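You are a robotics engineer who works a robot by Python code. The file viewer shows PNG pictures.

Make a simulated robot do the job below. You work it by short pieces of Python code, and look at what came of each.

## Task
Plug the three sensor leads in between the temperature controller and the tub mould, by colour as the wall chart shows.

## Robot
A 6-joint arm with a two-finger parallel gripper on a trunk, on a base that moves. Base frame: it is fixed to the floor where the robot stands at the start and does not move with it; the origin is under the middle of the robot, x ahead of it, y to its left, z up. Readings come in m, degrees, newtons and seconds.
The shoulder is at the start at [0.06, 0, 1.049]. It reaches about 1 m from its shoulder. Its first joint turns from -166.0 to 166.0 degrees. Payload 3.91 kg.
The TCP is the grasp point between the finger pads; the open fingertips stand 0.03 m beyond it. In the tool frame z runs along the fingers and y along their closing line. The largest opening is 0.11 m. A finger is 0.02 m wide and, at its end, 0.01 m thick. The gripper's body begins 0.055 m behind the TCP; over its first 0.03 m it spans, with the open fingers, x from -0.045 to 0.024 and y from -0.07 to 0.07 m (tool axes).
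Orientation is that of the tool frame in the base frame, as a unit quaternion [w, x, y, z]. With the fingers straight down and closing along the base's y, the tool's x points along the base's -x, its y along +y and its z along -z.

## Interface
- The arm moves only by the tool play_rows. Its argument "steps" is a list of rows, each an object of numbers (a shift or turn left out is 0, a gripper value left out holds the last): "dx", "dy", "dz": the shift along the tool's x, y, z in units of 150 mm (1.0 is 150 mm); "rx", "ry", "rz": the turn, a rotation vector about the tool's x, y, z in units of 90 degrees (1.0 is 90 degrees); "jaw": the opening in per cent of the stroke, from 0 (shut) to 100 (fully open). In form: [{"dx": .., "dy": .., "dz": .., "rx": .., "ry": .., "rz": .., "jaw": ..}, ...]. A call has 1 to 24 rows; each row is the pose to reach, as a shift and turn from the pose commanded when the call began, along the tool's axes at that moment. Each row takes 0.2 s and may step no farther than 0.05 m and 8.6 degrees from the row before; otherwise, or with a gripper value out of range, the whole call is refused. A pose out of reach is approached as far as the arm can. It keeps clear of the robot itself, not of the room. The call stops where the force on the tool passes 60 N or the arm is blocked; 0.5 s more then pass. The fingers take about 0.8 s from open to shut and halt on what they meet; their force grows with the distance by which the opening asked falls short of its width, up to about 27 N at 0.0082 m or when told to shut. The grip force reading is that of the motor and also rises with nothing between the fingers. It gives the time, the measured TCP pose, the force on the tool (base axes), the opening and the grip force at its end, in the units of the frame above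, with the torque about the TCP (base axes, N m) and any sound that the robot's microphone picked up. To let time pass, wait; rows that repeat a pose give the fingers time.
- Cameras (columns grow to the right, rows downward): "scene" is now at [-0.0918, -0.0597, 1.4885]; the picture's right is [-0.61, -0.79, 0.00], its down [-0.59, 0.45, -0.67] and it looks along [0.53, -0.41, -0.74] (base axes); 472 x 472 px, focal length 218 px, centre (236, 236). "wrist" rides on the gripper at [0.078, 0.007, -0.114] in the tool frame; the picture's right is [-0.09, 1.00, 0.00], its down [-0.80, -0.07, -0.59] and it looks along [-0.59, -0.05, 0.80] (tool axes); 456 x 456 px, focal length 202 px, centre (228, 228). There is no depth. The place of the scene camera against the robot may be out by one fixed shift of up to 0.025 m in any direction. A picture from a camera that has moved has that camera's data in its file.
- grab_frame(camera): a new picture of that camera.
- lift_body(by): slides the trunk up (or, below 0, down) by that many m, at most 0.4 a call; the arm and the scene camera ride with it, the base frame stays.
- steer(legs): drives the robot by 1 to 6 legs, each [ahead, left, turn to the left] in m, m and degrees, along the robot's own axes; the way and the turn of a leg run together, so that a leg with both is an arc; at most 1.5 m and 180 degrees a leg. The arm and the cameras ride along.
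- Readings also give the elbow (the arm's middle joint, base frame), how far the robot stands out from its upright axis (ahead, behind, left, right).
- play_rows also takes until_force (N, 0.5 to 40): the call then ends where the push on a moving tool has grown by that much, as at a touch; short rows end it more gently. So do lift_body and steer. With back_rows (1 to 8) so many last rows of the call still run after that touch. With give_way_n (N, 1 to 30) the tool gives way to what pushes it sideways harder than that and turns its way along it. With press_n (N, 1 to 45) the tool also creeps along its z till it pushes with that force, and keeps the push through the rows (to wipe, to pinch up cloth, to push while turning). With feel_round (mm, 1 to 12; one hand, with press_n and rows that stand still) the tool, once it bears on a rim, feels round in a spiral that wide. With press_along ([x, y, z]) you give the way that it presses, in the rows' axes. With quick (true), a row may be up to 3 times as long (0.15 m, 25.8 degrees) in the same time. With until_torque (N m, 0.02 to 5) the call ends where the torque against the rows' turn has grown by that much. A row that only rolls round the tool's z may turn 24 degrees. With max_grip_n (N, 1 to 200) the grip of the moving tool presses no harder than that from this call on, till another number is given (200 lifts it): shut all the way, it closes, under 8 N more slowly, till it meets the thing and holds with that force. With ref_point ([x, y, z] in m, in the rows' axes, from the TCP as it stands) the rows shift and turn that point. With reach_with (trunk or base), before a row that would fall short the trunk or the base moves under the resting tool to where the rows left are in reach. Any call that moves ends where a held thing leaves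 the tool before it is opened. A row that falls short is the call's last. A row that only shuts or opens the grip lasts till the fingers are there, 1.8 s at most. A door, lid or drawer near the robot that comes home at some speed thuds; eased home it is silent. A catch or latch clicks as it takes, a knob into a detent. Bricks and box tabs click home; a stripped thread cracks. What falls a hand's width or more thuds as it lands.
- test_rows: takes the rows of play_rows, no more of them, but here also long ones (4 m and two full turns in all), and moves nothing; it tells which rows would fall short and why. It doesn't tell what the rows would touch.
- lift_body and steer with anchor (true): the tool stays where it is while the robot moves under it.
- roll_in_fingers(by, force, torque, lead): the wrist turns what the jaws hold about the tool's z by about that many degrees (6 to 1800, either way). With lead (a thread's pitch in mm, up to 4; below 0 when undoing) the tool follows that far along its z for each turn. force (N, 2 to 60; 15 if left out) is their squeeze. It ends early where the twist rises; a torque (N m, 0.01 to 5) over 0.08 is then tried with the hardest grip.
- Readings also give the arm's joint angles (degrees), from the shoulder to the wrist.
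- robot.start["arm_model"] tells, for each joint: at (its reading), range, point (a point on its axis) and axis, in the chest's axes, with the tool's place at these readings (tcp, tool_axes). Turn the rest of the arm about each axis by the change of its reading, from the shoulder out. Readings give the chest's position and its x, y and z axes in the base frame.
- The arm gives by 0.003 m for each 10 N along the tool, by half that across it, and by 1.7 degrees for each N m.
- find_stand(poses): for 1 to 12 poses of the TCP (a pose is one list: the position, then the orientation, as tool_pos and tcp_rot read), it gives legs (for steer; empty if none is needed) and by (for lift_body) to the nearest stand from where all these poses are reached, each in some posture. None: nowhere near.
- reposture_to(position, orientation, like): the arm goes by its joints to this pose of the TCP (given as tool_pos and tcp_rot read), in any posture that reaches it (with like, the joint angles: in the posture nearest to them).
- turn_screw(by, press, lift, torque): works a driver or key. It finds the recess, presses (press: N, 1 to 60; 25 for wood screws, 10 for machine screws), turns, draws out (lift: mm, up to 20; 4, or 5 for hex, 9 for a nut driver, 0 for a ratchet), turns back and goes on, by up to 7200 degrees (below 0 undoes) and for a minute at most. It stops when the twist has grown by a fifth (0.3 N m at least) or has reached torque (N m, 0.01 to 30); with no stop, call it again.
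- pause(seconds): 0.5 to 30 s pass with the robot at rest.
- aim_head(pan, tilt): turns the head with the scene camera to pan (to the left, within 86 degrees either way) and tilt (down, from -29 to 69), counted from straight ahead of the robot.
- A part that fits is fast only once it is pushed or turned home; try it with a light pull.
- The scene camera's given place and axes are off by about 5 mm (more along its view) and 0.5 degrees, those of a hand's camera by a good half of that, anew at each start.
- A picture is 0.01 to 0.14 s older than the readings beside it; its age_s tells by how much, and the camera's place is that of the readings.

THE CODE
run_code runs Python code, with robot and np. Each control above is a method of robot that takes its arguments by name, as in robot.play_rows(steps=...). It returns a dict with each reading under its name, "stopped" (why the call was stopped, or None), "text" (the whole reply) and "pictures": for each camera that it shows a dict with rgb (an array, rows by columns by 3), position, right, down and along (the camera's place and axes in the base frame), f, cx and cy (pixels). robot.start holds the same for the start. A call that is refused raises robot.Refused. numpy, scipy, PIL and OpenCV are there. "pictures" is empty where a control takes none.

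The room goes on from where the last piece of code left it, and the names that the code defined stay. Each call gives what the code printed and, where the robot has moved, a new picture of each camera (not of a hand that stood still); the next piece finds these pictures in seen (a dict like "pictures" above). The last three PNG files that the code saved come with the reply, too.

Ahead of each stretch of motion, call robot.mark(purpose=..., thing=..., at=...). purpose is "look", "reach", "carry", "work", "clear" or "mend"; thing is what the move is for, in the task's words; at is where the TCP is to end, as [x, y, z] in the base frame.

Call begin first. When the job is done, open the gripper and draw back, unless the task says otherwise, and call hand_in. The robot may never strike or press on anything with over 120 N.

Request:
begin()

```text
The code runs in /workdir/runs/start0.
time_s: 0.0
tool_pos: [0.3862, 0.0415, 1.159]
tcp_rot: [-0.001, 0.0, 1.0, 0.0]
force: [0.4, -0.1, -0.1]
ft_torque: [0.0, 0.02, -0.01]
opening: 0.1101
finger_force: 0.0
joint angles: [-18.9, 3.7, 0.0, 97.2, 0.0, 79.1, 18.9]
elbow: [0.0353, -0.0064, 1.4832]
trunk travel left (down, up): [-0.464, 0.076]
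robot x, y, heading: [0.0009, 0.0008, 0.1]
stands out: [0.432, 0.28, 0.28, 0.28]
chest position: [0.0008, 0.0004, 1.0487]
chest axes: [[1.0, 0.0, -0.0001], [0.0, 1.0, -0.0001], [0.0001, 0.0001, 1.0]]
head pan, tilt: [-37.5, 47.6]
at 0 s; pictures: scene, wrist
```

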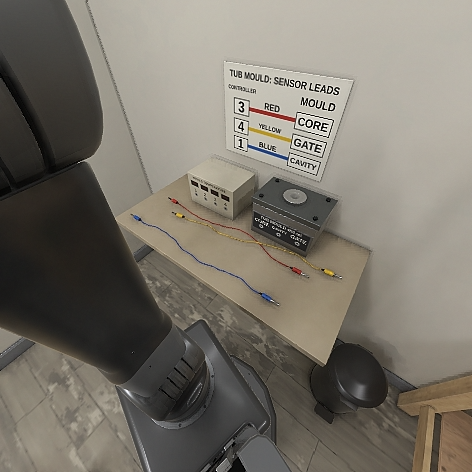

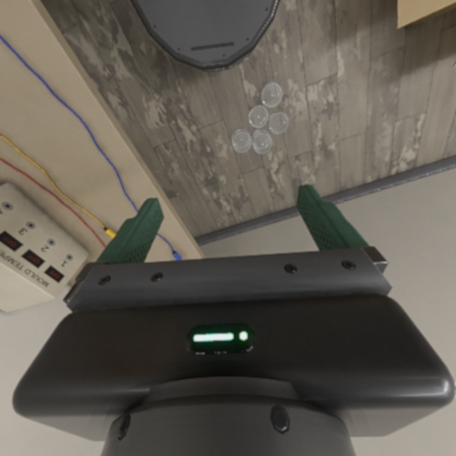

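```python
import numpy as np, cv2, json
from PIL import Image
s=robot.start
print({k:v for k,v in s.items() if k not in('pictures','text')})
for n,p in s['pictures'].items():
    print(n,{k:v for k,v in p.items() if k!='rgb'})
def crop(p,x0,y0,x1,y1,sc,name):
    im=Image.fromarray(np.asarray(p['rgb']).astype(np.uint8)).crop((x0,y0,x1,y1))
    im=im.resize(((x1-x0)*sc,(y1-y0)*sc),Image.LANCZOS); im.save(name)
crop(s['pictures']['scene'],100,40,390,380,4,'a.png')
crop(s['pictures']['scene'],170,140,350,300,7,'b.png')
crop(s['pictures']['wrist'],0,0,228,330,4,'c.png')
```

```text
{'stopped': None, 'time_s': 0.0, 'tool_pos': [0.3862, 0.0415, 1.159], 'tcp_rot': [-0.001, 0.0, 1.0, 0.0], 'force': [0.4, -0.1, -0.1], 'ft_torque': [0.0, 0.02, -0.01], 'opening': 0.1101, 'finger_force': 0.0, 'joint angles': [-18.9, 3.7, 0.0, 97.2, 0.0, 79.1, 18.9], 'elbow': [0.0353, -0.0064, 1.4832], 'trunk travel left (down, up)': [-0.464, 0.076], 'robot x, y, heading': [0.0009, 0.0008, 0.1], 'stands out': [0.432, 0.28, 0.28, 0.28], 'chest position': [0.0008, 0.0004, 1.0487], 'chest axes': [[1.0, 0.0, -0.0001], [0.0, 1.0, -0.0001], [0.0001, 0.0001, 1.0]], 'head pan, tilt': [-37.5, 47.6], 'arm_model': {'at': [-18.89, 3.71, 0.0, 97.2, 0.0, 79.09, 18.89], 'range': [[-164.0, 164.0], [-84.0, 118.0], [0.0, 0.0], [2.0, 152.0], [-164.0, 164.0], [-115.0, 115.0], [-172.0, 172.0]], 'point': [[0.0599, -0.0001, -0.1799], [0.0598, -0.0001, 0.0001], [0.0677, 0.0026, 0.1289], [0.0389, -0.0073, 0.4325], [0.137, 0.0263, 0.3616], [0.3855, 0.0425, 0.3153], [0.3855, 0.0425, 0.2453]], 'axis': [[0.0001, 0.0001, -1.0], [-0.3238, 0.9461, 0.0001], [0.0, 0.0, 0.0], [-0.3238, 0.9461, 0.0001], [0.929, 0.318, -0.1891], [-0.3238, 0.9461, 0.0], [0.0002, 0.0001, -1.0]], 'slides': [False, False, False, False, False, False, False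], 'tcp': [0.3855, 0.0425, 0.1103], 'tool_axes': [[-1.0, -0.0001, -0.0002], [-0.0001, 1.0, 0.0001], [0.0002, 0.0001, -1.0]]}}
scene {'position': array([-0.0918, -0.0597,  1.4885]), 'right': array([-6.090e-01, -7.932e-01,  2.000e-04]), 'down': array([-0.5857,  0.4496, -0.6744]), 'along': array([ 0.5348, -0.4108, -0.7384]), 'f': 218.2, 'cx': 236.0, 'cy': 236.0, 'age_s': 0.033}
wrist {'position': array([0.3089, 0.0499, 1.2723]), 'right': array([ 8.760e-02,  9.961e-01, -3.000e-04]), 'down': array([ 0.8025, -0.0704,  0.5924]), 'along': array([ 0.5901, -0.0521, -0.8056]), 'f': 202.1, 'cx': 228.0, 'cy': 228.0, 'age_s': 0.025}
at 0 s; pictures: a.png, b.png, c.png
```

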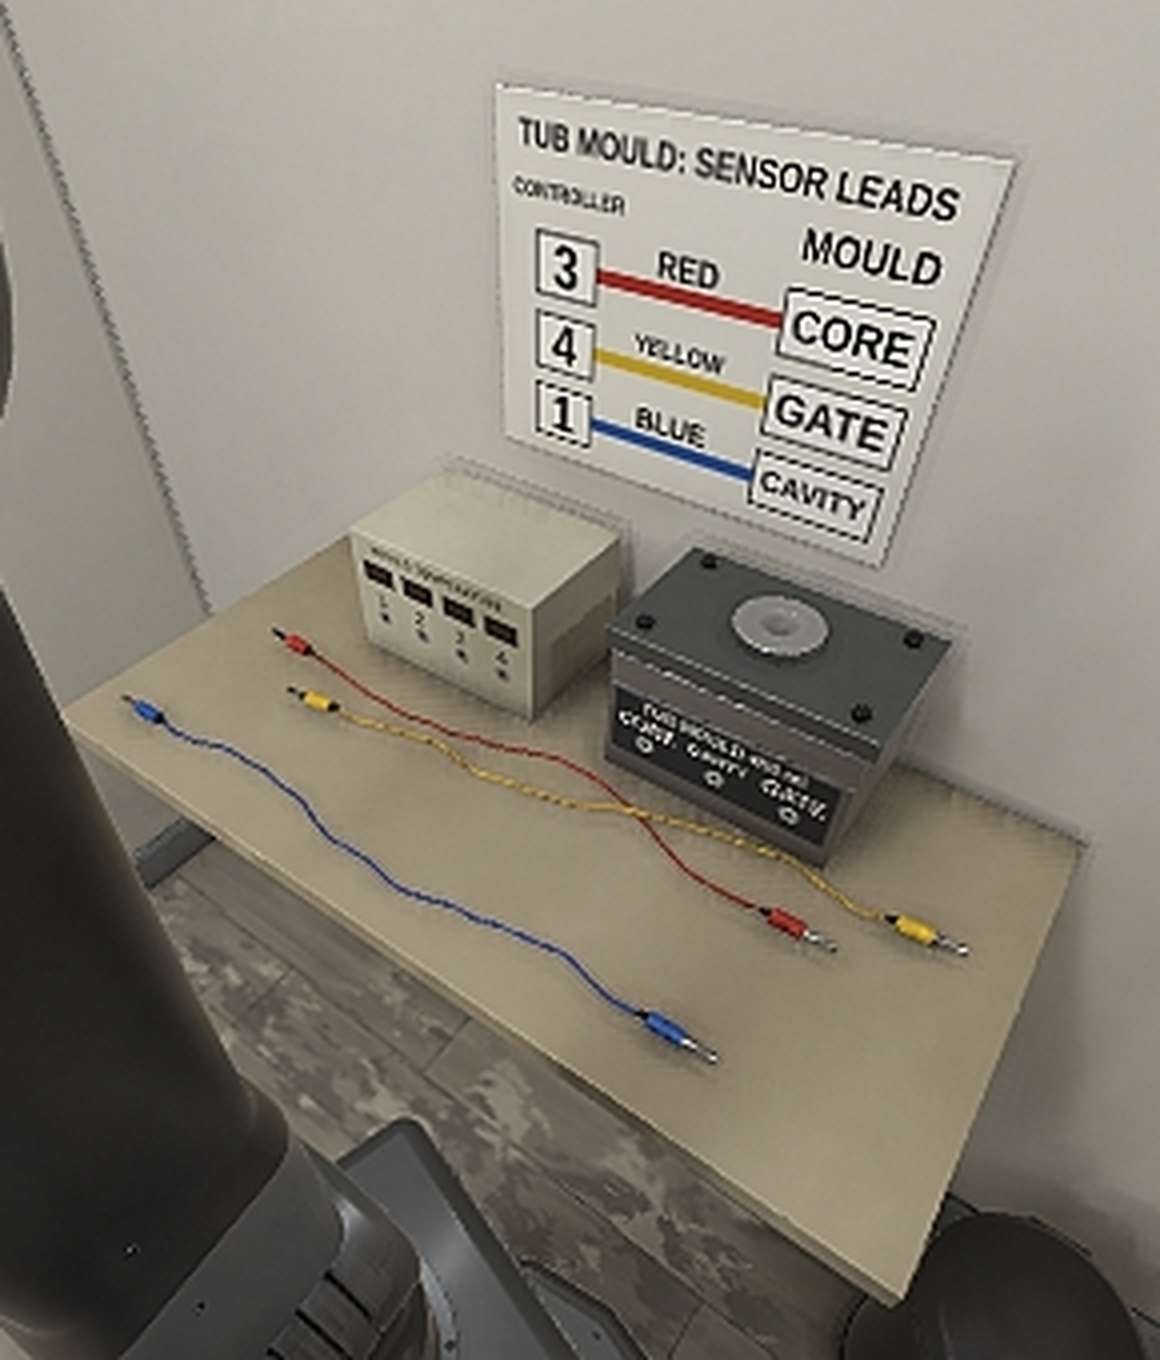

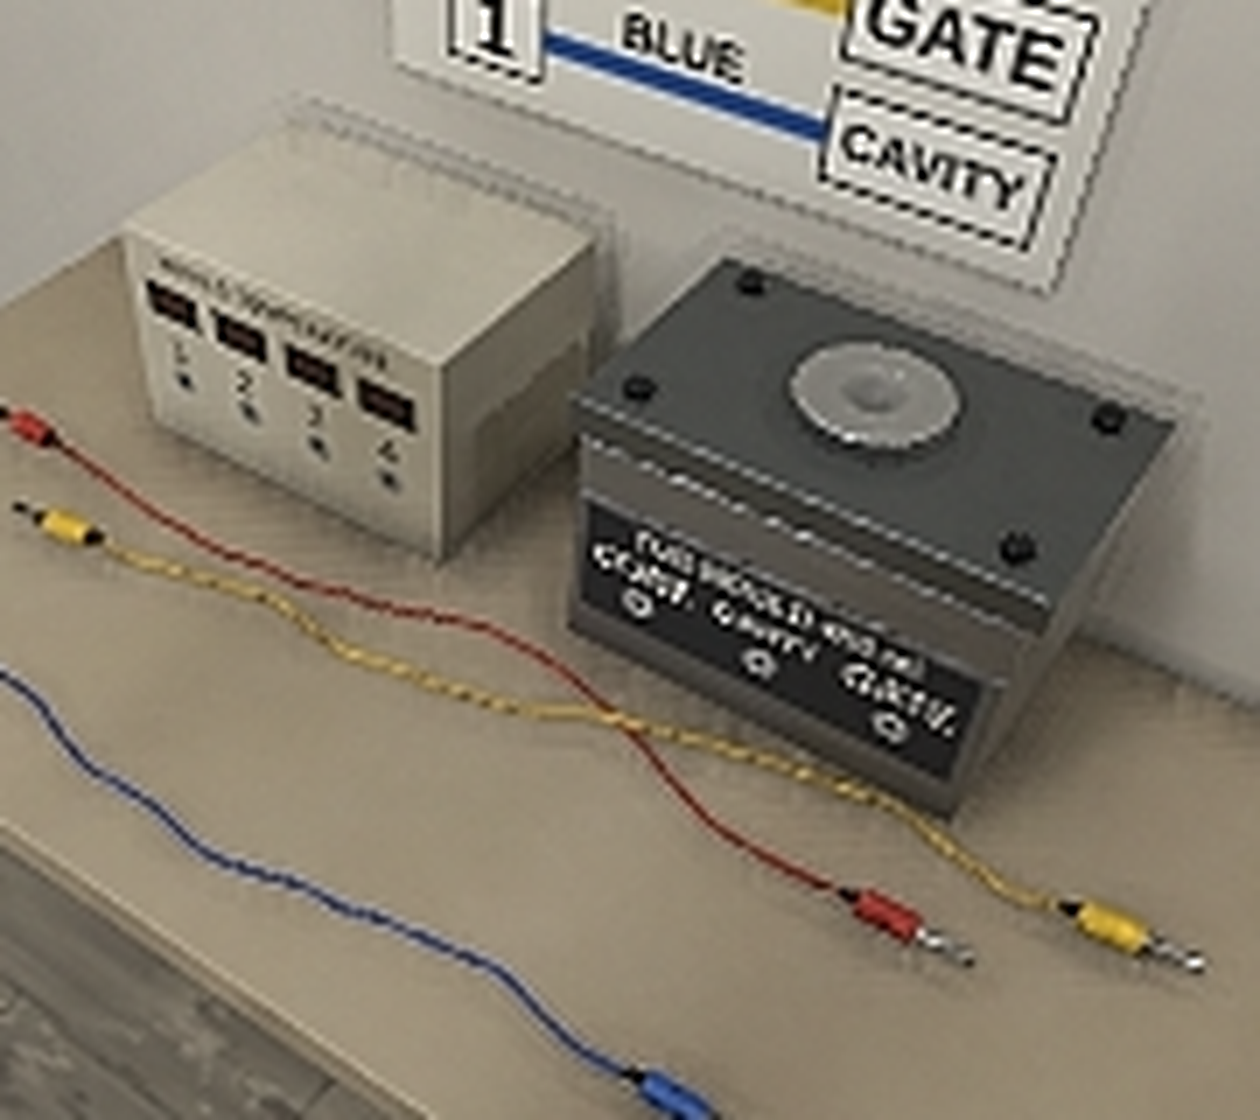

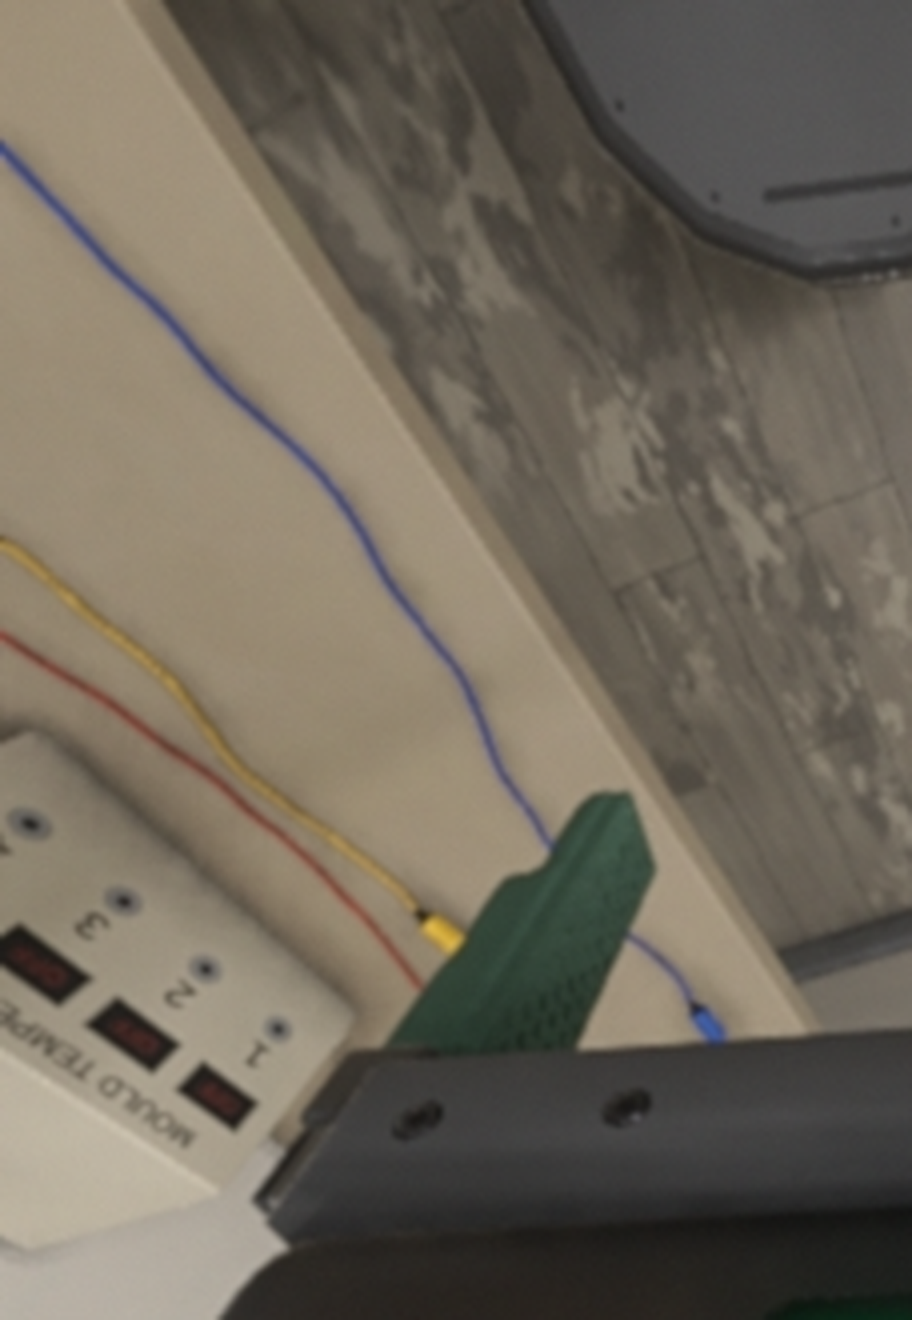

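```python
def ray(p,u,v):
    d=np.array(p['along'])+np.array(p['right'])*(u-p['cx'])/p['f']+np.array(p['down'])*(v-p['cy'])/p['f']
    return np.array(p['position'],float),d/np.linalg.norm(d)
def tri(obs):
    A=np.zeros((3,3));b=np.zeros(3)
    R=[ray(*o) for o in obs]
    for o,d in R:
        M=np.eye(3)-np.outer(d,d);A+=M;b+=M@o
    x=np.linalg.solve(A,b)
    return x,[float(np.linalg.norm(np.cross(x-o,d))) for o,d in R]
def onz(p,u,v,z):
    o,d=ray(p,u,v);return o+d*(z-o[2])/d[2]
def proj(p,X):
    d=np.array(X)-np.array(p['position']);z=d@np.array(p['along'])
    return np.array([p['cx']+p['f']*(d@np.array(p['right']))/z,p['cy']+p['f']*(d@np.array(p['down']))/z])
np.set_printoptions(precision=4,suppress=True)
S0=s['pictures']['scene'];W0=s['pictures']['wrist']
sb=lambda x,y:(S0,170+x/7,140+y/7)
sa=lambda x,y:(S0,100+x/4,40+y/4)
wc=lambda x,y:(W0,x/4,y/4)
for n,a,b in [('s1',sb(185,381),wc(278,1028)),('s2',sb(250,412),wc(206,969)),('s3',sb(318,445),wc(123,901)),('s4',sb(390,480),wc(29,824)),
 ('ytail',sa(334,707),wc(420,912)),('btail',sa(162,719),wc(696,1008)),('cbl',sb(155,418),wc(355,1010)),('cbr',sb(440,560),wc(35,728)),('ctl',sb(122,228),wc(218,1192))]:
    print(n,*tri([a,b]))
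```

```text
s1 [ 0.6546 -0.4073  0.8842] [0.002260291752921584, 0.0022602917529217044]
s2 [ 0.6002 -0.4226  0.8855] [0.0022611915753189527, 0.002261191575319118]
s3 [ 0.5445 -0.4369  0.8878] [0.002275982430710458, 0.0022759824307103226]
s4 [ 0.4902 -0.4523  0.8888] [0.002062494911511018, 0.0020624949115108913]
ytail [ 0.5966 -0.3024  0.8463] [0.003836688393398124, 0.003836688393398206]
btail [ 0.7122 -0.1502  0.8293] [0.003952756296850309, 0.0039527562968502674]
cbl [ 0.682  -0.3936  0.8414] [0.004059047927681439, 0.004059047927681684]
cbr [ 0.4528 -0.4609  0.8453] [0.002668382361358962, 0.0026683823613590884]
ctl [ 0.6917 -0.3999  0.9827] [0.00017453585849915053, 0.00017453585849930474]
at 0 s; pictures: none, as the robot has not moved
```

```python
zt=0.84
for n,pts in dict(table=[(65,713),(900,1300),(1085,848),(345,538)],
  redL=[(311,651),(275,631)],yelL=[(334,707),(290,690)],bluL=[(162,719),(124,697)],
  redR=[(764,911),(836,948)],yelR=[(890,918),(968,951)],bluR=[(640,1014),(716,1059)],
  cbase=[(368,640),(530,720)],mbase=[(605,758),(823,866)],bin=[(1000,1300)]).items():
    print(n,[onz(*sa(*p),zt+(0.008 if n[3:] in('L','R') else 0)) for p in pts])
for p in [(118,0),(810,1030)]: print(onz(*wc(*p),zt))
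import inspect
print([m for m in dir(robot) if not m.startswith('_')])
```

```text
table [array([ 0.7777, -0.0711,  0.84  ]), array([-0.1259, -0.3269,  0.84  ]), array([ 0.0024, -0.7755,  0.84  ]), array([ 0.9001, -0.4815,  0.84  ])]
redL [array([ 0.7008, -0.3293,  0.848 ]), array([ 0.7603, -0.3129,  0.848 ])]
yelL [array([ 0.5997, -0.3046,  0.848 ]), array([ 0.6538, -0.2794,  0.848 ])]
bluL [array([ 0.6945, -0.1501,  0.848 ]), array([ 0.7538, -0.1302,  0.848 ])]
redR [array([ 0.1349, -0.4773,  0.848 ]), array([ 0.0718, -0.4978,  0.848 ])]
yelR [array([ 0.063, -0.559,  0.848]), array([ 0.0019, -0.5841,  0.848 ])]
bluR [array([ 0.1274, -0.3251,  0.848 ]), array([ 0.0633, -0.3463,  0.848 ])]
cbase [array([ 0.6881, -0.3958,  0.84  ]), array([ 0.4612, -0.4654,  0.84  ])]
mbase [array([ 0.3684, -0.4927,  0.84  ]), array([ 0.1388, -0.5629,  0.84  ])]
bin [array([-0.1657, -0.3788,  0.84  ])]
[ 0.1912 -0.2291  0.84  ]
[ 0.7274 -0.0632  0.84  ]
['Refused', 'start']
at 0 s; pictures: none, as the robot has not moved
```

```python
from scipy.spatial.transform import Rotation as Rot, Slerp
from scipy.optimize import least_squares
def q2R(q): return Rot.from_quat([q[1],q[2],q[3],q[0]]).as_matrix()
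def R2q(R):
    q=Rot.from_matrix(R).as_quat();return [q[3],q[0],q[1],q[2]]
R0=q2R(s['tcp_rot']);P0=np.array(s['tool_pos'])
CAM=dict(position=R0.T@(W0['position']-P0),right=R0.T@W0['right'],down=R0.T@W0['down'],along=R0.T@W0['along'],f=W0['f'],cx=228,cy=228)
print(CAM)
def onx(p,u,v,x):
    o,d=ray(p,u,v);return o+d*(x-o[0])/d[0]
for n,uv in dict(barL=(84,264),barR=(372,248),barL2=(72,308),barR2=(390,292),blkL=(72,314),blkR=(392,298),blkL2=(14,400),blkR2=(454,385),blkL3=(25,416),cylL=(110,425),cylR=(345,420)).items():
    print(n,onx(CAM,*uv,0.015),onx(CAM,*uv,0.024),onx(CAM,*uv,0.03))
for uv in [(148,199),(158,198),(163,217),(301,186),(311,186),(297,205)]:
    print(uv,onz(CAM,*uv,0.03))
crop(W0,0,150,456,456,3,'a.png')
crop(W0,90,180,190,280,10,'b.png')
print(s['text'] if 'text' in s else '')
```

```text
{'position': array([ 0.0775,  0.0084, -0.1131]), 'right': array([-0.0876,  0.9961,  0.0001]), 'down': array([-0.8013, -0.0704, -0.594 ]), 'along': array([-0.5917, -0.0521,  0.8044]), 'f': 202.1, 'cx': 228, 'cy': 228}
barL [ 0.015  -0.0636 -0.0482] [ 0.024  -0.0533 -0.0575] [ 0.03   -0.0464 -0.0637]
barR [ 0.015   0.0639 -0.0496] [ 0.024   0.0559 -0.0587] [ 0.03    0.0506 -0.0648]
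barL2 [ 0.015  -0.0547 -0.0708] [ 0.024  -0.0456 -0.0769] [ 0.03   -0.0396 -0.081 ]
barR2 [ 0.015   0.0578 -0.0711] [ 0.024   0.0507 -0.0771] [ 0.03    0.046  -0.0812]
blkL [ 0.015  -0.0531 -0.0733] [ 0.024  -0.0443 -0.079 ] [ 0.03   -0.0383 -0.0828]
blkR [ 0.015   0.0571 -0.0733] [ 0.024   0.0501 -0.0791] [ 0.03    0.0454 -0.0829]
blkL2 [ 0.015  -0.0534 -0.0973] [ 0.024  -0.0445 -0.0996] [ 0.03   -0.0386 -0.1011]
blkR2 [ 0.015   0.0564 -0.0968] [ 0.024   0.0495 -0.0991] [ 0.03    0.0449 -0.1007]
blkL3 [ 0.015  -0.0476 -0.1005] [ 0.024  -0.0395 -0.1024] [ 0.03   -0.0341 -0.1036]
cylL [ 0.015  -0.0248 -0.1025] [ 0.024 -0.02  -0.104] [ 0.03   -0.0169 -0.105 ]
cylR [ 0.015   0.0288 -0.1024] [ 0.024   0.0259 -0.104 ] [ 0.03    0.0239 -0.105 ]
(148, 199) [ 0.0064 -0.0618  0.03  ]
(158, 198) [ 0.0066 -0.0536  0.03  ]
(163, 217) [-0.0114 -0.0547  0.03  ]
(301, 186) [0.0071 0.0581 0.03  ]
(311, 186) [0.0064 0.0657 0.03  ]
(297, 205) [-0.0095  0.057   0.03  ]
time_s: 0.0
tool_pos: [0.3862, 0.0415, 1.159]
tcp_rot: [-0.001, 0.0, 1.0, 0.0]
force: [0.4, -0.1, -0.1]
ft_torque: [0.0, 0.02, -0.01]
opening: 0.1101
finger_force: 0.0
joint angles: [-18.9, 3.7, 0.0, 97.2, 0.0, 79.1, 18.9]
elbow: [0.0353, -0.0064, 1.4832]
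trunk travel left (down, up): [-0.464, 0.076]
robot x, y, heading: [0.0009, 0.0008, 0.1]
stands out: [0.432, 0.28, 0.28, 0.28]
chest position: [0.0008, 0.0004, 1.0487]
chest axes: [[1.0, 0.0, -0.0001], [0.0, 1.0, -0.0001], [0.0001, 0.0001, 1.0]]
head pan, tilt: [-37.5, 47.6]
at 0 s; pictures: a.png, b.png
```

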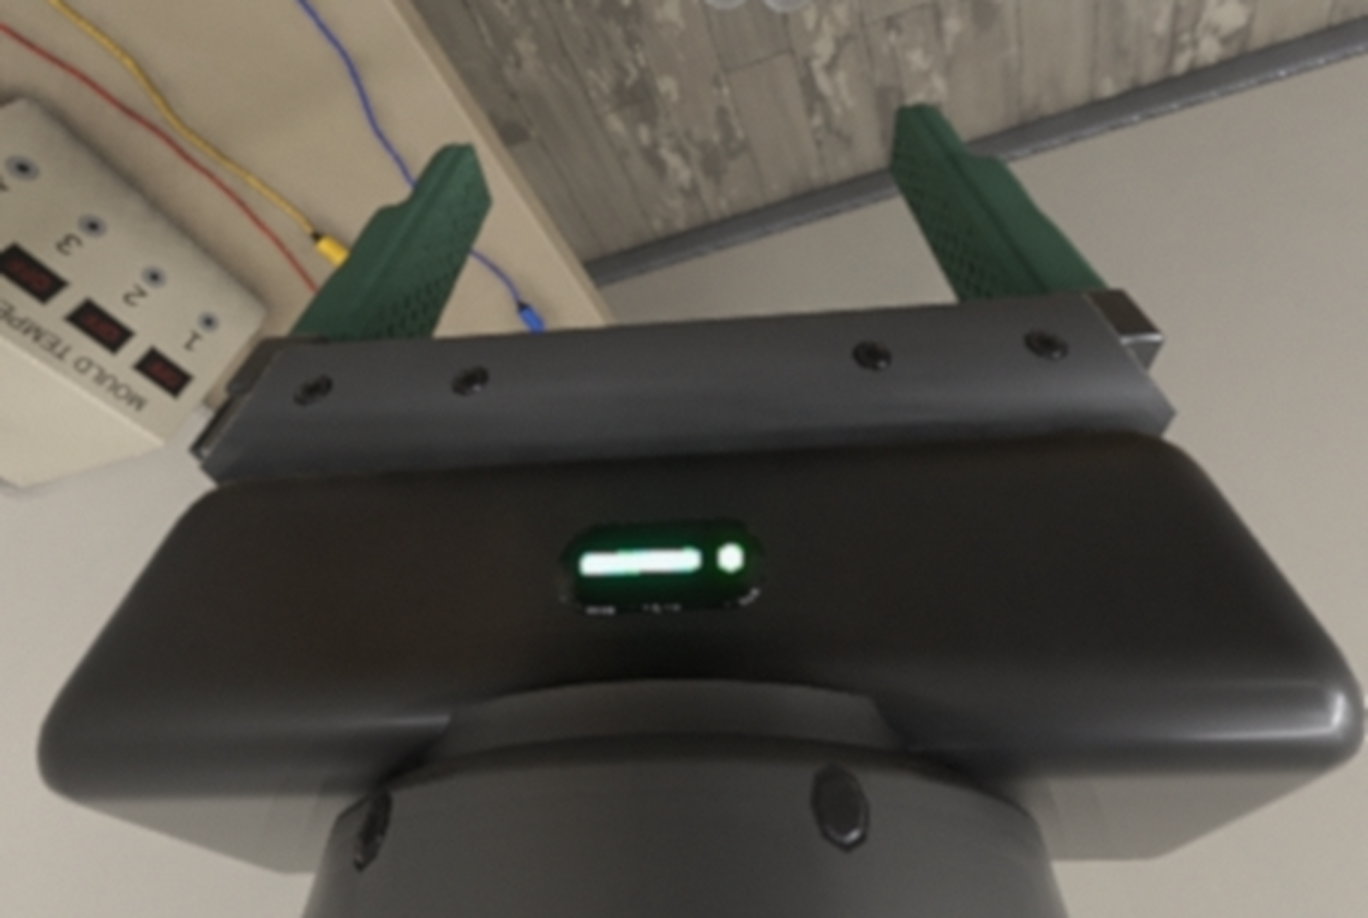

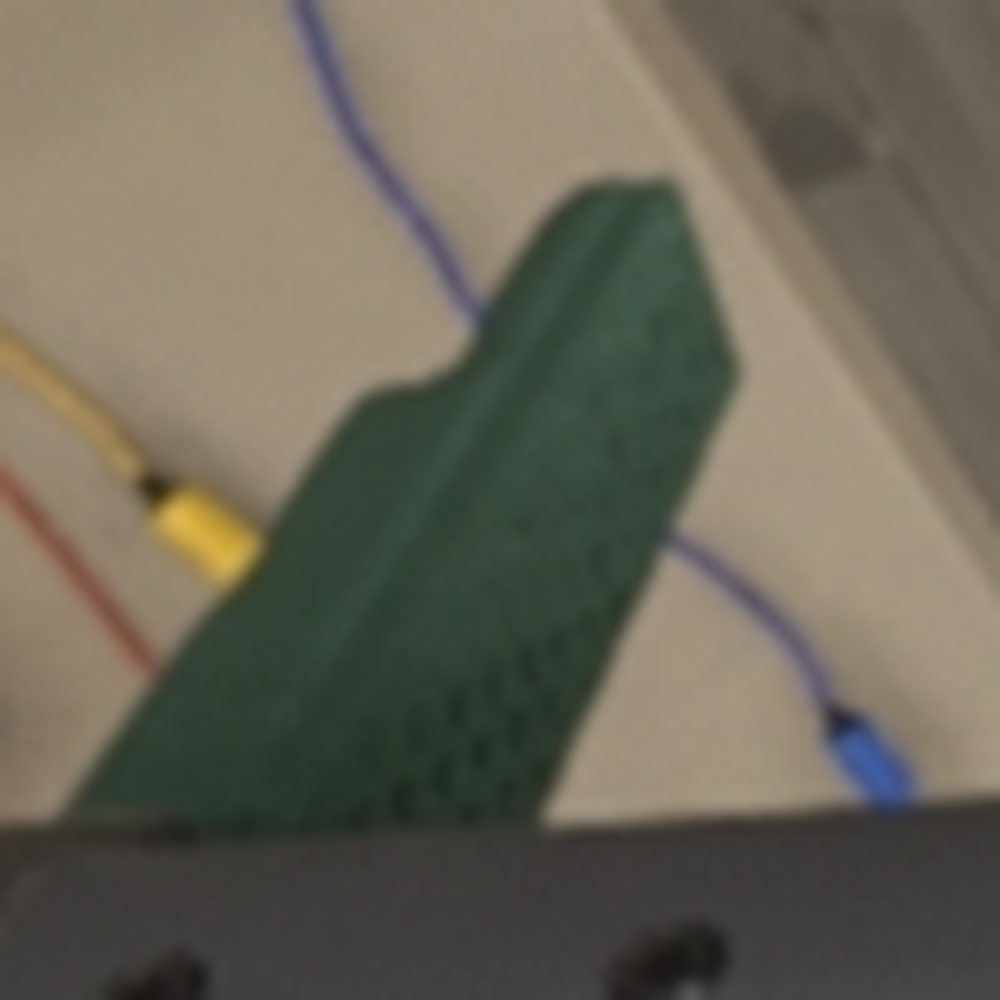

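```python
AM=s['arm_model'];JI=[0,1,3,4,5,6]
def fk(q,chest=np.array(s['chest position'])):
    R=np.eye(3);t=np.zeros(3);pts=[]
    for i in range(7):
        p=np.array(AM['point'][i]);pts.append(R@p+t+chest)
        if i==2: continue
        a=np.array(AM['axis'][i]);a=a/np.linalg.norm(a)
        Ri=Rot.from_rotvec(a*np.radians(q[i]-AM['at'][i])).as_matrix()
        t=R@(p-Ri@p)+t;R=R@Ri
    return R@np.array(AM['tcp'])+t+chest,R@np.array(AM['tool_axes']).T,pts
def ik(P,R,q0):
    q0=np.array(q0,float)
    def f(x):
        q=q0.copy();q[JI]=x;p,r,_=fk(q)
        return np.r_[(p-P)*5,Rot.from_matrix(r@R.T).as_rotvec()]
    r=least_squares(f,q0[JI]);q=q0.copy();q[JI]=r.x;return q,np.abs(r.fun).max()
A0=np.radians(16.0)
U=np.array([np.cos(A0),np.sin(A0),0]);N=np.array([np.sin(A0),-np.cos(A0),0]);Z=np.array([0,0,1.])
def T(u,n,z): return u*U+n*N+z*Z
def un(X): return np.array([X@U,X@N,X[2]])
def toolR(yaw,tilt):
    # yaw: heading of the plug's pin in base frame (deg); tilt: lean back over the lead
    f=np.array([np.cos(np.radians(yaw)),np.sin(np.radians(yaw)),0]);t=np.radians(tilt)
    z=np.sin(t)*f-np.cos(t)*Z;x=-np.cos(t)*f-np.sin(t)*Z
    return np.c_[x,np.cross(z,x),z]
q=s['joint angles']
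for n,(u,nn,z,yaw) in dict(yL=(.513,.455,.848,20),s4=(.347,.55,.885,-74),rL=(.605,.51,.848,0),s3=(.403,.55,.885,-74),bL=(.648,.334,.848,18),s1=(.517,.55,.885,-74),rR=(-.024,.497,.848,-155),core=(.18,.555,.885,-74),yR=(-.115,.557,.848,-150),gate=(.02,.555,.885,-74),bR=(.011,.348,.848,-162),cav=(.1,.555,.885,-74)).items():
    R=toolR(yaw,25);P=T(u,nn,z)-R[:,2]*0.024
    q,e=ik(P,R,q);print(n,np.round(q),round(e,4))
# heights of the boxes from the scene picture
def onn(p,u,v,n):
    o,d=ray(p,u,v);return o+d*(n-o@N)/(d@N)
for n,pts,nn in [('ctrl',[(122,228),(440,365),(440,560),(185,381),(390,480)],0.571),('mould',[(570,398),(1050,603),(570,625),(950,812),(638,603),(761,662),(889,726)],0.577)]:
    print(n,[un(onn(*sb(*p),nn)) for p in pts])
```

```text
yL [ 30.  55.   0.  71.  29.  41. -70.] 0.0
s4 [ 35.  49.   0.  90. -37.  26.  70.] 0.0
rL [ 24.  64.   0.  55.  16.  40. -34.] 0.0
s3 [ 30.  52.   0.  83. -34.  31.  71.] 0.0
bL [  22.   58.    0.   76. -147.  -30.  113.] 0.0
s1 [  33.   58.    0.   58. -202.  -47.  234.] 0.0
rR [  79.   47.    0.   90. -217.  -43.  283.] 0.0
core [  67.   43.    0.   95. -190.  -18.  196.] 0.0
yR [  89.   51.    0.   80. -214.  -42.  265.] 0.0
gate [  86.   42.    0.  103. -152.  -11.  141.] 0.0
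bR [  74.   39.    0.  111. -224.  -38.  305.] 0.0
cav [  77.   42.    0.  100. -175.  -13.  172.] 0.0
ctrl [array([0.5498, 0.571 , 0.9867]), array([0.3085, 0.571 , 0.991 ]), array([0.3104, 0.571 , 0.8453]), array([0.5157, 0.571 , 0.8882]), array([0.3473, 0.571 , 0.8903])]
mould [array([0.2288, 0.577 , 1.0015]), array([-0.0288,  0.577 ,  1.0051]), array([0.2186, 0.577 , 0.8396]), array([-0.0213,  0.577 ,  0.8453]), array([0.1756, 0.577 , 0.8835]), array([0.0979, 0.577 , 0.8849]), array([0.0225, 0.577 , 0.8844])]
at 0 s; pictures: none, as the robot has not moved
```

```python
def ik(P,R,q0,chest=np.array(s['chest position'])):
    q0=np.array(q0,float)
    lo=np.array([-164,-84,2,-164,1,-172.]);hi=np.array([164,118,152,164,115,172.])
    def f(x):
        q=q0.copy();q[JI]=x;p,r,_=fk(q,chest)
        return np.r_[(p-P)*5,Rot.from_matrix(r@R.T).as_rotvec()]
    r=least_squares(f,np.clip(q0[JI],lo+.1,hi-.1),bounds=(lo,hi));q=q0.copy();q[JI]=r.x;return q,np.abs(r.fun).max()
for dz in [0,-0.12,-0.2]:
  print(dz);ch=np.array(s['chest position'])+Z*dz
  for n,(u,nn,z,yaw) in dict(yL=(.513,.455,.848,20),s4=(.347,.55,.885,-74),rL=(.605,.51,.848,0),s3=(.403,.55,.885,-74),bL=(.648,.334,.848,18),s1=(.517,.55,.885,-74),rR=(-.024,.497,.848,-155),core=(.18,.555,.885,-74),yR=(-.115,.557,.848,-150),gate=(.02,.555,.885,-74),bR=(.011,.348,.848,-162),cav=(.1,.555,.885,-74)).items():
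    R=toolR(yaw,25);P=T(u,nn,z)-R[:,2]*0.024
    q,e=ik(P,R,[50,40,0,90,0,50,0],ch);print(' ',n,np.round(q),round(e,4),'elbow',un(fk(q,ch)[2][3]))
```

```text
0
  yL [ 30.  55.   0.  71.  29.  41. -70.] 0.0 elbow [0.2868 0.2489 1.3338]
  s4 [ 35.  49.   0.  90. -37.  26.  70.] 0.0 elbow [0.242  0.2419 1.3696]
  rL [ 24.  64.   0.  55.  16.  40. -34.] 0.0 elbow [0.3349 0.251  1.2853]
  s3 [ 30.  52.   0.  83. -34.  31.  71.] 0.0 elbow [0.2706 0.2375 1.3546]
  bL [ 11.  57.   0.  68.  21.  34. -45.] 0.0 elbow [0.3557 0.1689 1.3241]
  s1 [ 22.  59.   0.  65. -29.  43.  71.] 0.0 elbow [0.328  0.2305 1.3113]
  rR [ 67.  49.   0. 102. -44.  37. 126.] 0.0 elbow [0.0956 0.3034 1.3708]
  core [ 52.  44.   0. 102. -40.  14.  59.] 0.0 elbow [0.1541 0.2582 1.3949]
  yR [ 78.  53.   0.  91. -43.  36. 108.] 0.0 elbow [0.0393 0.328  1.3488]
  gate [ 71.  42.   0. 100.  -6.  13.   9.] 0.0 elbow [0.0733 0.2661 1.4022]
  bR [ 59.  41.   0. 126. -54.  31. 154.] 0.0 elbow [0.1226 0.2532 1.4055]
  cav [ 61.  42.   0. 103. -29.  11.  40.] 0.0 elbow [0.1142 0.2627 1.4004]
-0.12
  yL [ 29.  45.   0.  68.  24.  52. -62.] 0.0 elbow [0.2473 0.2068 1.2686]
  s4 [ 34.  38.   0.  83. -24.  42.  56.] 0.0 elbow [0.2025 0.1884 1.2991]
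  rL [ 24.  54.   0.  52.  13.  51. -30.] 0.0 elbow [0.3034 0.2237 1.2194]
  s3 [ 30.  42.   0.  77. -24.  46.  59.] 0.0 elbow [0.2315 0.1933 1.284 ]
  bL [ 11.  47.   0.  66.  17.  46. -38.] 0.0 elbow [0.3079 0.1435 1.259 ]
  s1 [ 22.  51.   0.  60. -24.  56.  63.] 0.0 elbow [0.2951 0.2027 1.2398]
  rR [ 66.  35.   0.  97. -32.  52. 111.] 0.0 elbow [0.0886 0.2208 1.3093]
  core [ 51.  31.   0.  94. -18.  33.  36.] 0.0 elbow [0.1279 0.1789 1.3241]
  yR [ 77.  41.   0.  87. -32.  50.  94.] 0.0 elbow [0.047  0.26   1.2866]
  gate [71. 29.  0. 94. -3. 32.  6.] 0.0 elbow [0.0683 0.1798 1.3296]
  bR [ 56.  22.   0. 119. -32.  51. 129.] 0.0 elbow [0.094  0.1252 1.3464]
  cav [ 60.  29.   0.  96. -11.  31.  22.] 0.0 elbow [0.0974 0.1769 1.329 ]
-0.2
  yL [ 29.  40.   0.  64.  21.  61. -57.] 0.0 elbow [0.2247 0.1834 1.212 ]
  s4 [ 34.  33.   0.  77. -20.  53.  50.] 0.0 elbow [0.1806 0.1613 1.2381]
  rL [ 24.  50.   0.  47.  11.  60. -28.] 0.0 elbow [0.2863 0.209  1.1625]
  s3 [ 29.  37.   0.  70. -21.  56.  54.] 0.0 elbow [0.2104 0.1709 1.2236]
  bL [ 11.  42.   0.  61.  14.  55. -35.] 0.0 elbow [0.2809 0.1294 1.2026]
  s1 [ 22.  47.   0.  53. -21.  66.  58.] 0.0 elbow [0.2787 0.1893 1.179 ]
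  rR [ 65.  28.   0.  92. -28.  63. 103.] 0.0 elbow [0.0825 0.174  1.2513]
  core [ 51.  25.   0.  88. -14.  45.  31.] 0.0 elbow [0.1113 0.1391 1.2606]
  yR [ 76.  35.   0.  81. -28.  60.  87.] 0.0 elbow [0.0497 0.221  1.2303]
  gate [71. 23.  0. 88. -2. 44.  5.] 0.0 elbow [0.0656 0.1353 1.265 ]
  bR [ 55.  12.   0. 113. -27.  65. 120.] 0.0 elbow [0.0725 0.0582 1.2795]
  cav [60. 23.  0. 89. -8. 44. 18.] 0.0 elbow [0.0869 0.1333 1.2647]
at 0 s; pictures: none, as the robot has not moved
```

```python
from scipy.interpolate import PchipInterpolator, CubicSpline
last=dict(s); LOG=[]; SH={}
def cur(): return np.array(last['tool_pos']),q2R(last['tcp_rot'])
def rep(r):
    global last
    last=r;LOG.append(r)
    P,R=cur()
    f=-R[:,0]*1.0;yaw=np.degrees(np.arctan2(-R[0,1],R[1,1]))
    print('t',r['time_s'],'stop',r['stopped'],'tcp(un)',un(P),'yaw %.1f tilt %.1f'%(yaw,np.degrees(np.arccos(-R[2,2]))),'F(un)',un(np.array(r['force'])),'T',r['ft_torque'],'open',r['opening'],r['finger_force'],'q',r['joint angles'],{k:v for k,v in r.items() if 'sound' in k})
    return r
def rows_from(poses,P0=None,R0=None):
    if P0 is None:P0,R0=cur()
    out=[]
    for P,R,j in poses:
        d=R0.T@(P-P0)/0.15;rv=np.degrees(Rot.from_matrix(R0.T@R).as_rotvec())/90
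        row=dict(dx=float(d[0]),dy=float(d[1]),dz=float(d[2]),rx=float(rv[0]),ry=float(rv[1]),rz=float(rv[2]))
        if j is not None: row['jaw']=float(np.clip(j/0.11*100,0,100))
        out.append(row)
    return out
def path(wps,v=0.04,w=7.5,jaw=None,jaw_span=(0.1,0.7),nmin=3):
    P0,R0=cur();Ps=[P0]+[np.array(p[0]) for p in wps];Rs=[R0]+[p[1] for p in wps]
    c=[0]
    for i in range(1,len(Ps)):
        c.append(c[-1]+max(np.linalg.norm(Ps[i]-Ps[i-1])/v,np.degrees(Rot.from_matrix(Rs[i-1].T@Rs[i]).magnitude())/w,1e-3))
    c=np.array(c);pi=PchipInterpolator(c,np.array(Ps));sl=Slerp(c,Rot.from_matrix(np.array(Rs)))
    n=max(nmin,int(np.ceil(c[-1]))+2)
    while True:
        sp=np.minimum(np.minimum(np.arange(1,n+1),np.arange(n,0,-1))/2.5,1.0);t=np.cumsum(sp)/sp.sum()*c[-1];t[-1]=c[-1]
        PP=pi(t);RR=sl(t)
        dP=np.linalg.norm(np.diff(np.vstack([P0,PP]),axis=0),axis=1).max()
        al=Rot.concatenate([Rot.from_matrix(R0),RR]);dA=np.degrees((al[:-1].inv()*al[1:]).magnitude()).max()
        if dP<min(0.049,v*1.25) and dA<8.4: break
        n+=1
    out=[]
    for i in range(n):
        j=None
        if jaw is not None:
            a=np.clip(((i+1)/n-jaw_span[0])/(jaw_span[1]-jaw_span[0]),0,1)
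            if a>0: j=last['opening']+(jaw-last['opening'])*a
        out.append((PP[i],RR[i].as_matrix(),j))
    return out
def go(wps,kw={},**k):
    ps=path(wps,**k);assert len(ps)<=24,len(ps)
    return rep(robot.play_rows(steps=rows_from(ps),**kw))
def shot(name,cam='wrist'):
    r=robot.grab_frame(camera=cam);p=dict(r['pictures'][cam]);p['P'],p['R']=cur();p['opening']=last['opening'];SH[name]=p;return p
R=toolR(20,25);P=T(0.455,0.425,0.985)
robot.mark(purpose='reach',thing='yellow lead, controller-end plug',at=[float(x) for x in P])
rep(robot.lift_body(by=-0.14))
shot('w1');shot('s1','scene')
go([(P,R)],jaw=0.04)
shot('w2');shot('s2','scene')
print(last['text'])
Image.fromarray(SH['w1']['rgb']).rotate(180).resize((912,912),Image.LANCZOS).save('a.png')
Image.fromarray(SH['w2']['rgb']).rotate(180).resize((1368,1368),Image.LANCZOS).save('b.png')
```

```text
t 2.2 stop None tcp(un) [0.3835 0.0659 1.0188] yaw -0.0 tilt 0.1 F(un) [ 0.4262 -0.3979  0.4   ] T [0.02, 0.0, 0.01] open 0.1101 0.2 q [-18.8, 3.8, 0.0, 97.5, 0.0, 78.6, 18.8] {}
t 5.6 stop None tcp(un) [0.4541 0.4251 0.9865] yaw 20.0 tilt 25.2 F(un) [-1.2645  0.7818  0.1   ] T [-0.02, 0.01, -0.01] open 0.0397 0.0 q [30.5, 30.0, 0.0, 70.4, 21.3, 64.5, -57.3] {}
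time_s: 5.6
tool_pos: [0.5537, -0.2835, 0.9865]
tcp_rot: [0.215, -0.169, 0.961, 0.038]
force: [-1.0, -1.1, 0.1]
ft_torque: [-0.02, 0.01, -0.01]
opening: 0.0397
finger_force: 0.0
joint angles: [30.5, 30.0, 0.0, 70.4, 21.3, 64.5, -57.3]
elbow: [0.2092, -0.0868, 1.3073]
joints allow a turn about the tool's z of: [230.0, -110.0]
trunk travel left (down, up): [-0.324, 0.216]
robot x, y, heading: [0.0009, 0.0008, 0.1]
stands out: [0.584, 0.28, 0.28, 0.368]
chest position: [0.0006, -0.001, 0.9122]
chest axes: [[1.0, 0.0, -0.0009], [0.0, 1.0, 0.0009], [0.0009, -0.0009, 1.0]]
head pan, tilt: [-37.5, 47.6]
at 6 s; pictures: scene, wrist, a.png, b.png
```

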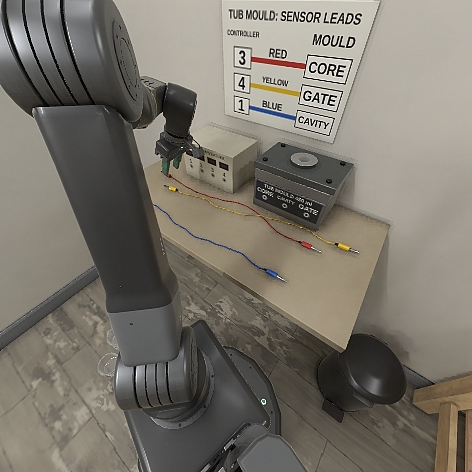

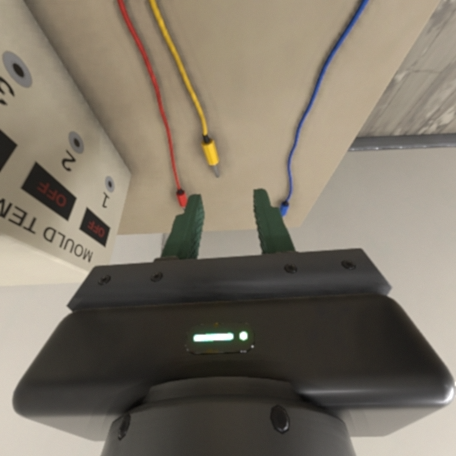

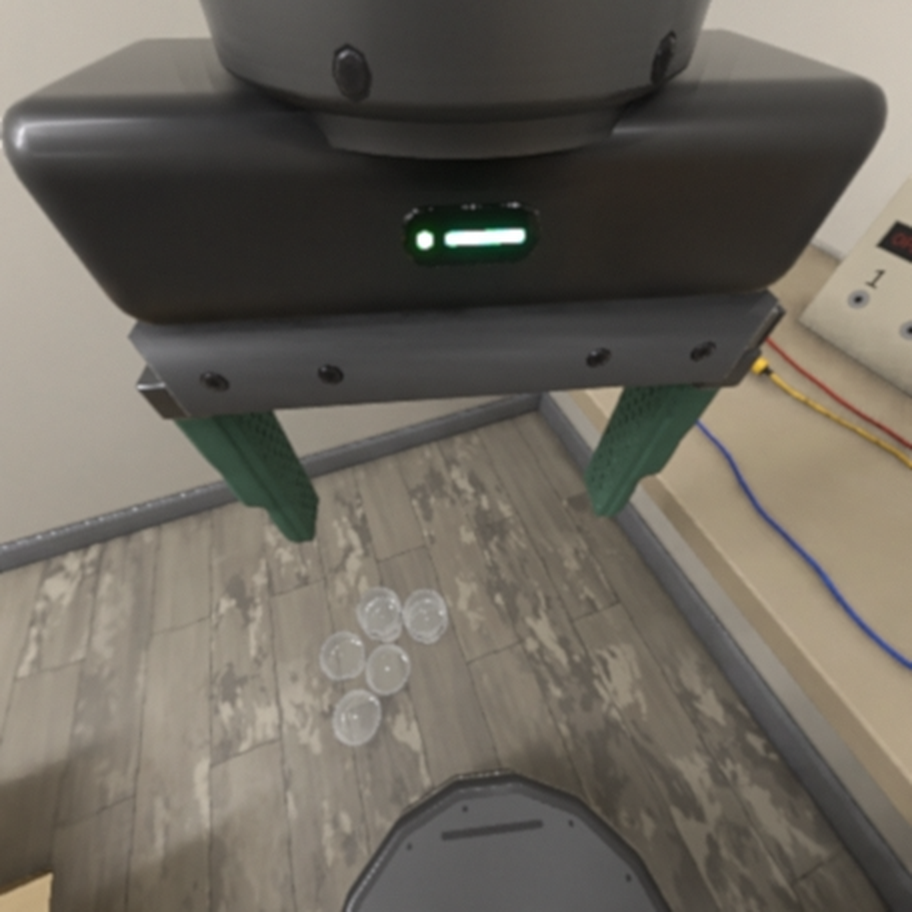

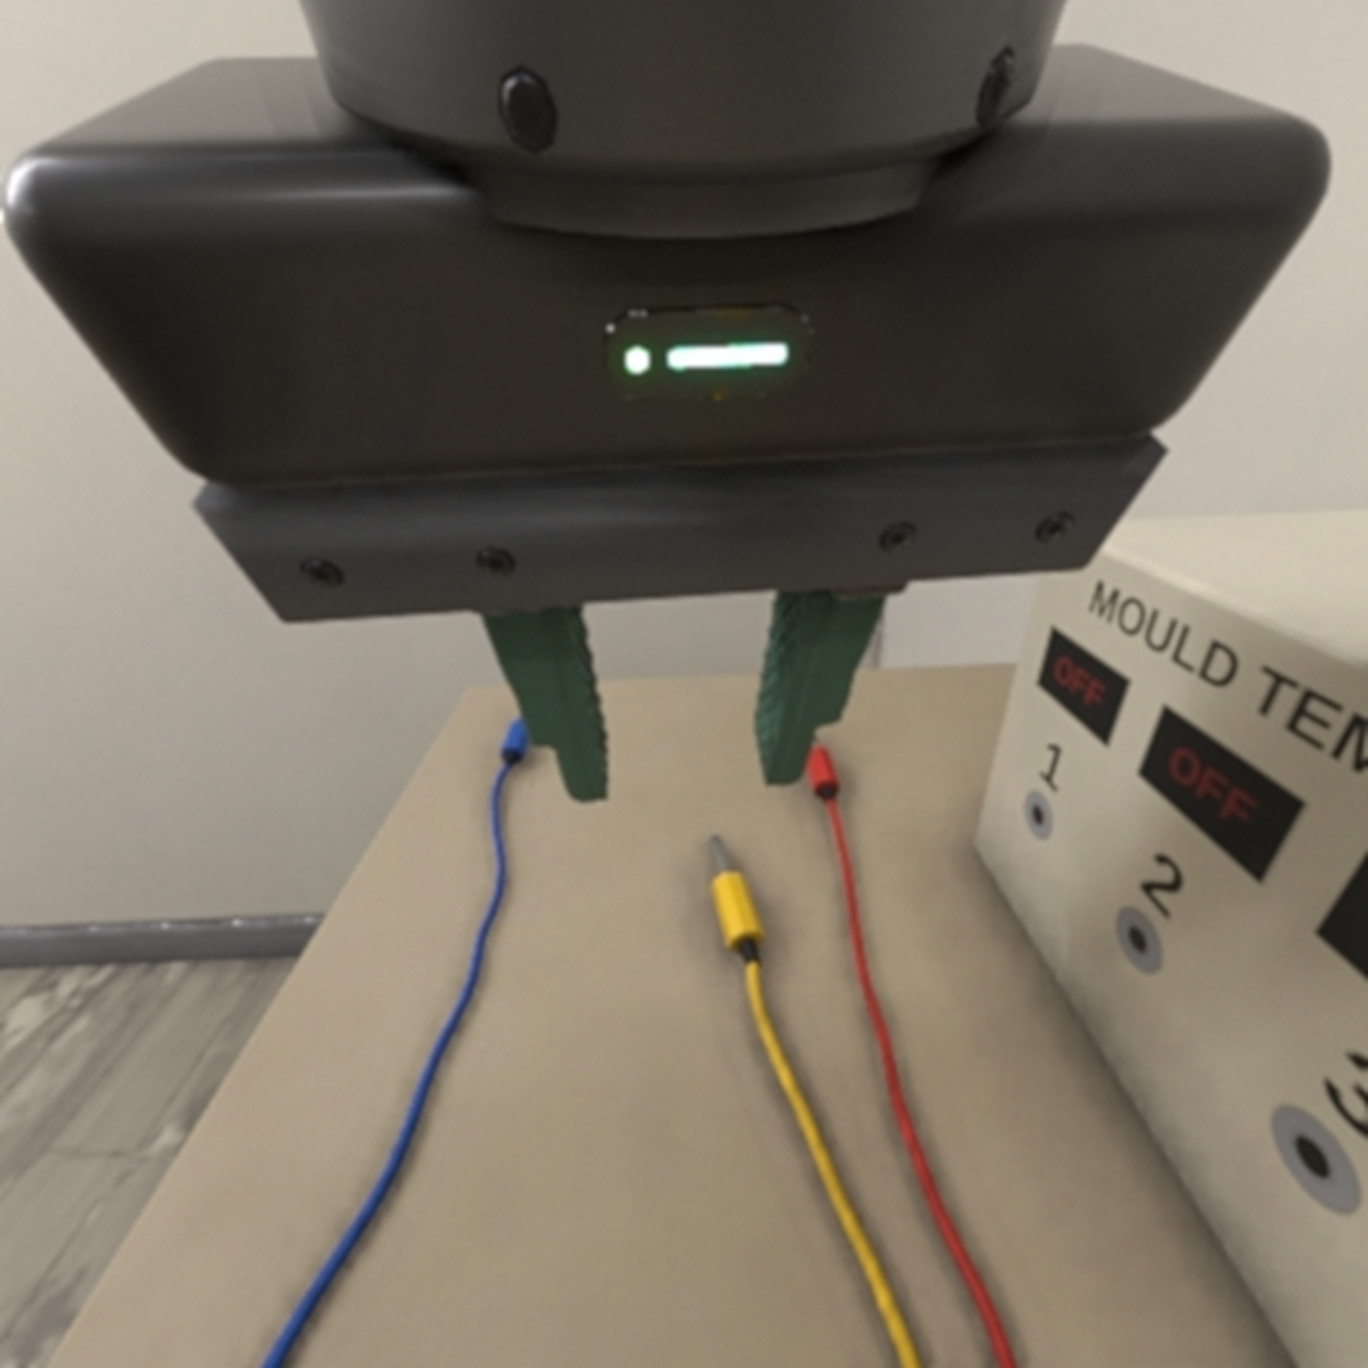

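```python
from PIL import ImageDraw
SH['w0']=dict(W0,P=P0,R=R0,opening=0.11);SH['s0']=S0
def zoom(p,cx,cy,h,sc,name=None,marks=[],tick=10,gain=1.0):
    x0,y0=int(cx-h),int(cy-h)
    a=np.clip(np.asarray(p['rgb']).astype(float)*gain,0,255).astype(np.uint8)
    im=Image.fromarray(a).crop((x0,y0,x0+2*h,y0+2*h)).resize((2*h*sc,2*h*sc),Image.BICUBIC)
    d=ImageDraw.Draw(im)
    for x in range((x0//tick+1)*tick,x0+2*h,tick):
        d.line([((x-x0)*sc,0),((x-x0)*sc,10)],fill=(0,255,255));d.text(((x-x0)*sc+2,10),str(x),fill=(0,255,255))
    for y in range((y0//tick+1)*tick,y0+2*h,tick):
        d.line([(0,(y-y0)*sc),(10,(y-y0)*sc)],fill=(0,255,255));d.text((12,(y-y0)*sc-5),str(y),fill=(0,255,255))
    for m in marks:
        x,y=(m[0]-x0)*sc,(m[1]-y0)*sc;d.line([(x-5,y),(x+5,y)],fill=(255,0,255));d.line([(x,y-5),(x,y+5)],fill=(255,0,255))
    if name: im.save(name)
    return im
def blob(p,u,v,r):
    # centre of the dark hole near (u,v)
    g=np.asarray(p['rgb']).astype(float).mean(2)
    for it in range(3):
        yy,xx=np.mgrid[0:g.shape[0],0:g.shape[1]]+0.5
        m=(xx-u)**2+(yy-v)**2<r*r
        lo=g[m].min();hi=np.percentile(g[m],70);w=np.clip((lo+(hi-lo)*0.7-g),0,None)*m
        u,v=(w*xx).sum()/w.sum(),(w*yy).sum()/w.sum()
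    return u,v
zoom(SH['w2'],210,160,35,14,'a.png')
zoom(SH['s2'],225,175,75,8,'b.png')
OBS={1:[('w0',*blob(W0,69.5,257,3)),('w1',*blob(SH['w1'],456-429.5,456-149.5,3.5)),('w2',*blob(SH['w2'],456-1038/3,456-815/3,4))],
     2:[('w0',*blob(W0,51.5,242.2,3)),('w2',*blob(SH['w2'],456-1138/3,456-940/3,6))],
     3:[('w0',*blob(W0,30.7,225.2,3.5)),('w2',*blob(SH['w2'],456-1313/3,456-1158/3,10))],
     4:[('w0',*blob(W0,7.3,206,4))]}
for k,o in OBS.items():
    print(k,o)
    if len(o)>1:
        X,e=tri([(SH[a],u,v) for a,u,v in o]);print(un(X),e)
for k in['w1','w2']:
    p=SH[k];print(p['R'].T@(p['position']-p['P']),p['R'].T@p['along'],p['R'].T@p['right'])
```

```text
1 [('w0', np.float64(69.55383406188764), np.float64(257.2911238398759)), ('w1', np.float64(26.857562695924766), np.float64(306.2403996865204)), ('w2', np.float64(110.02856234905302), np.float64(184.29288165755693))]
[0.5107 0.5547 0.8966] [0.0015807737928789935, 0.0002790293223025667, 0.0017921099193347267]
2 [('w0', np.float64(51.49338740962792), np.float64(242.29060130488443)), ('w2', np.float64(76.75642458100559), np.float64(142.89083141636544))]
[0.4564 0.5566 0.8956] [0.0015418847278140288, 0.0015418847278140457]
3 [('w0', np.float64(30.99621113143454), np.float64(225.42631303893384)), ('w2', np.float64(18.474779299126673), np.float64(70.33517316530062))]
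[0.4019 0.5602 0.8931] [0.000984479983687457, 0.0009844799836877252]
4 [('w0', np.float64(7.639108764018277), np.float64(206.06724618762246))]
[ 0.0791  0.0071 -0.1138] [-0.5939 -0.0532  0.8028] [-0.0888  0.996   0.0004]
[ 0.0775  0.0067 -0.1122] [-0.5909 -0.0515  0.8051] [-0.088   0.9961 -0.0009]
at 6 s; pictures: a.png, b.png
```

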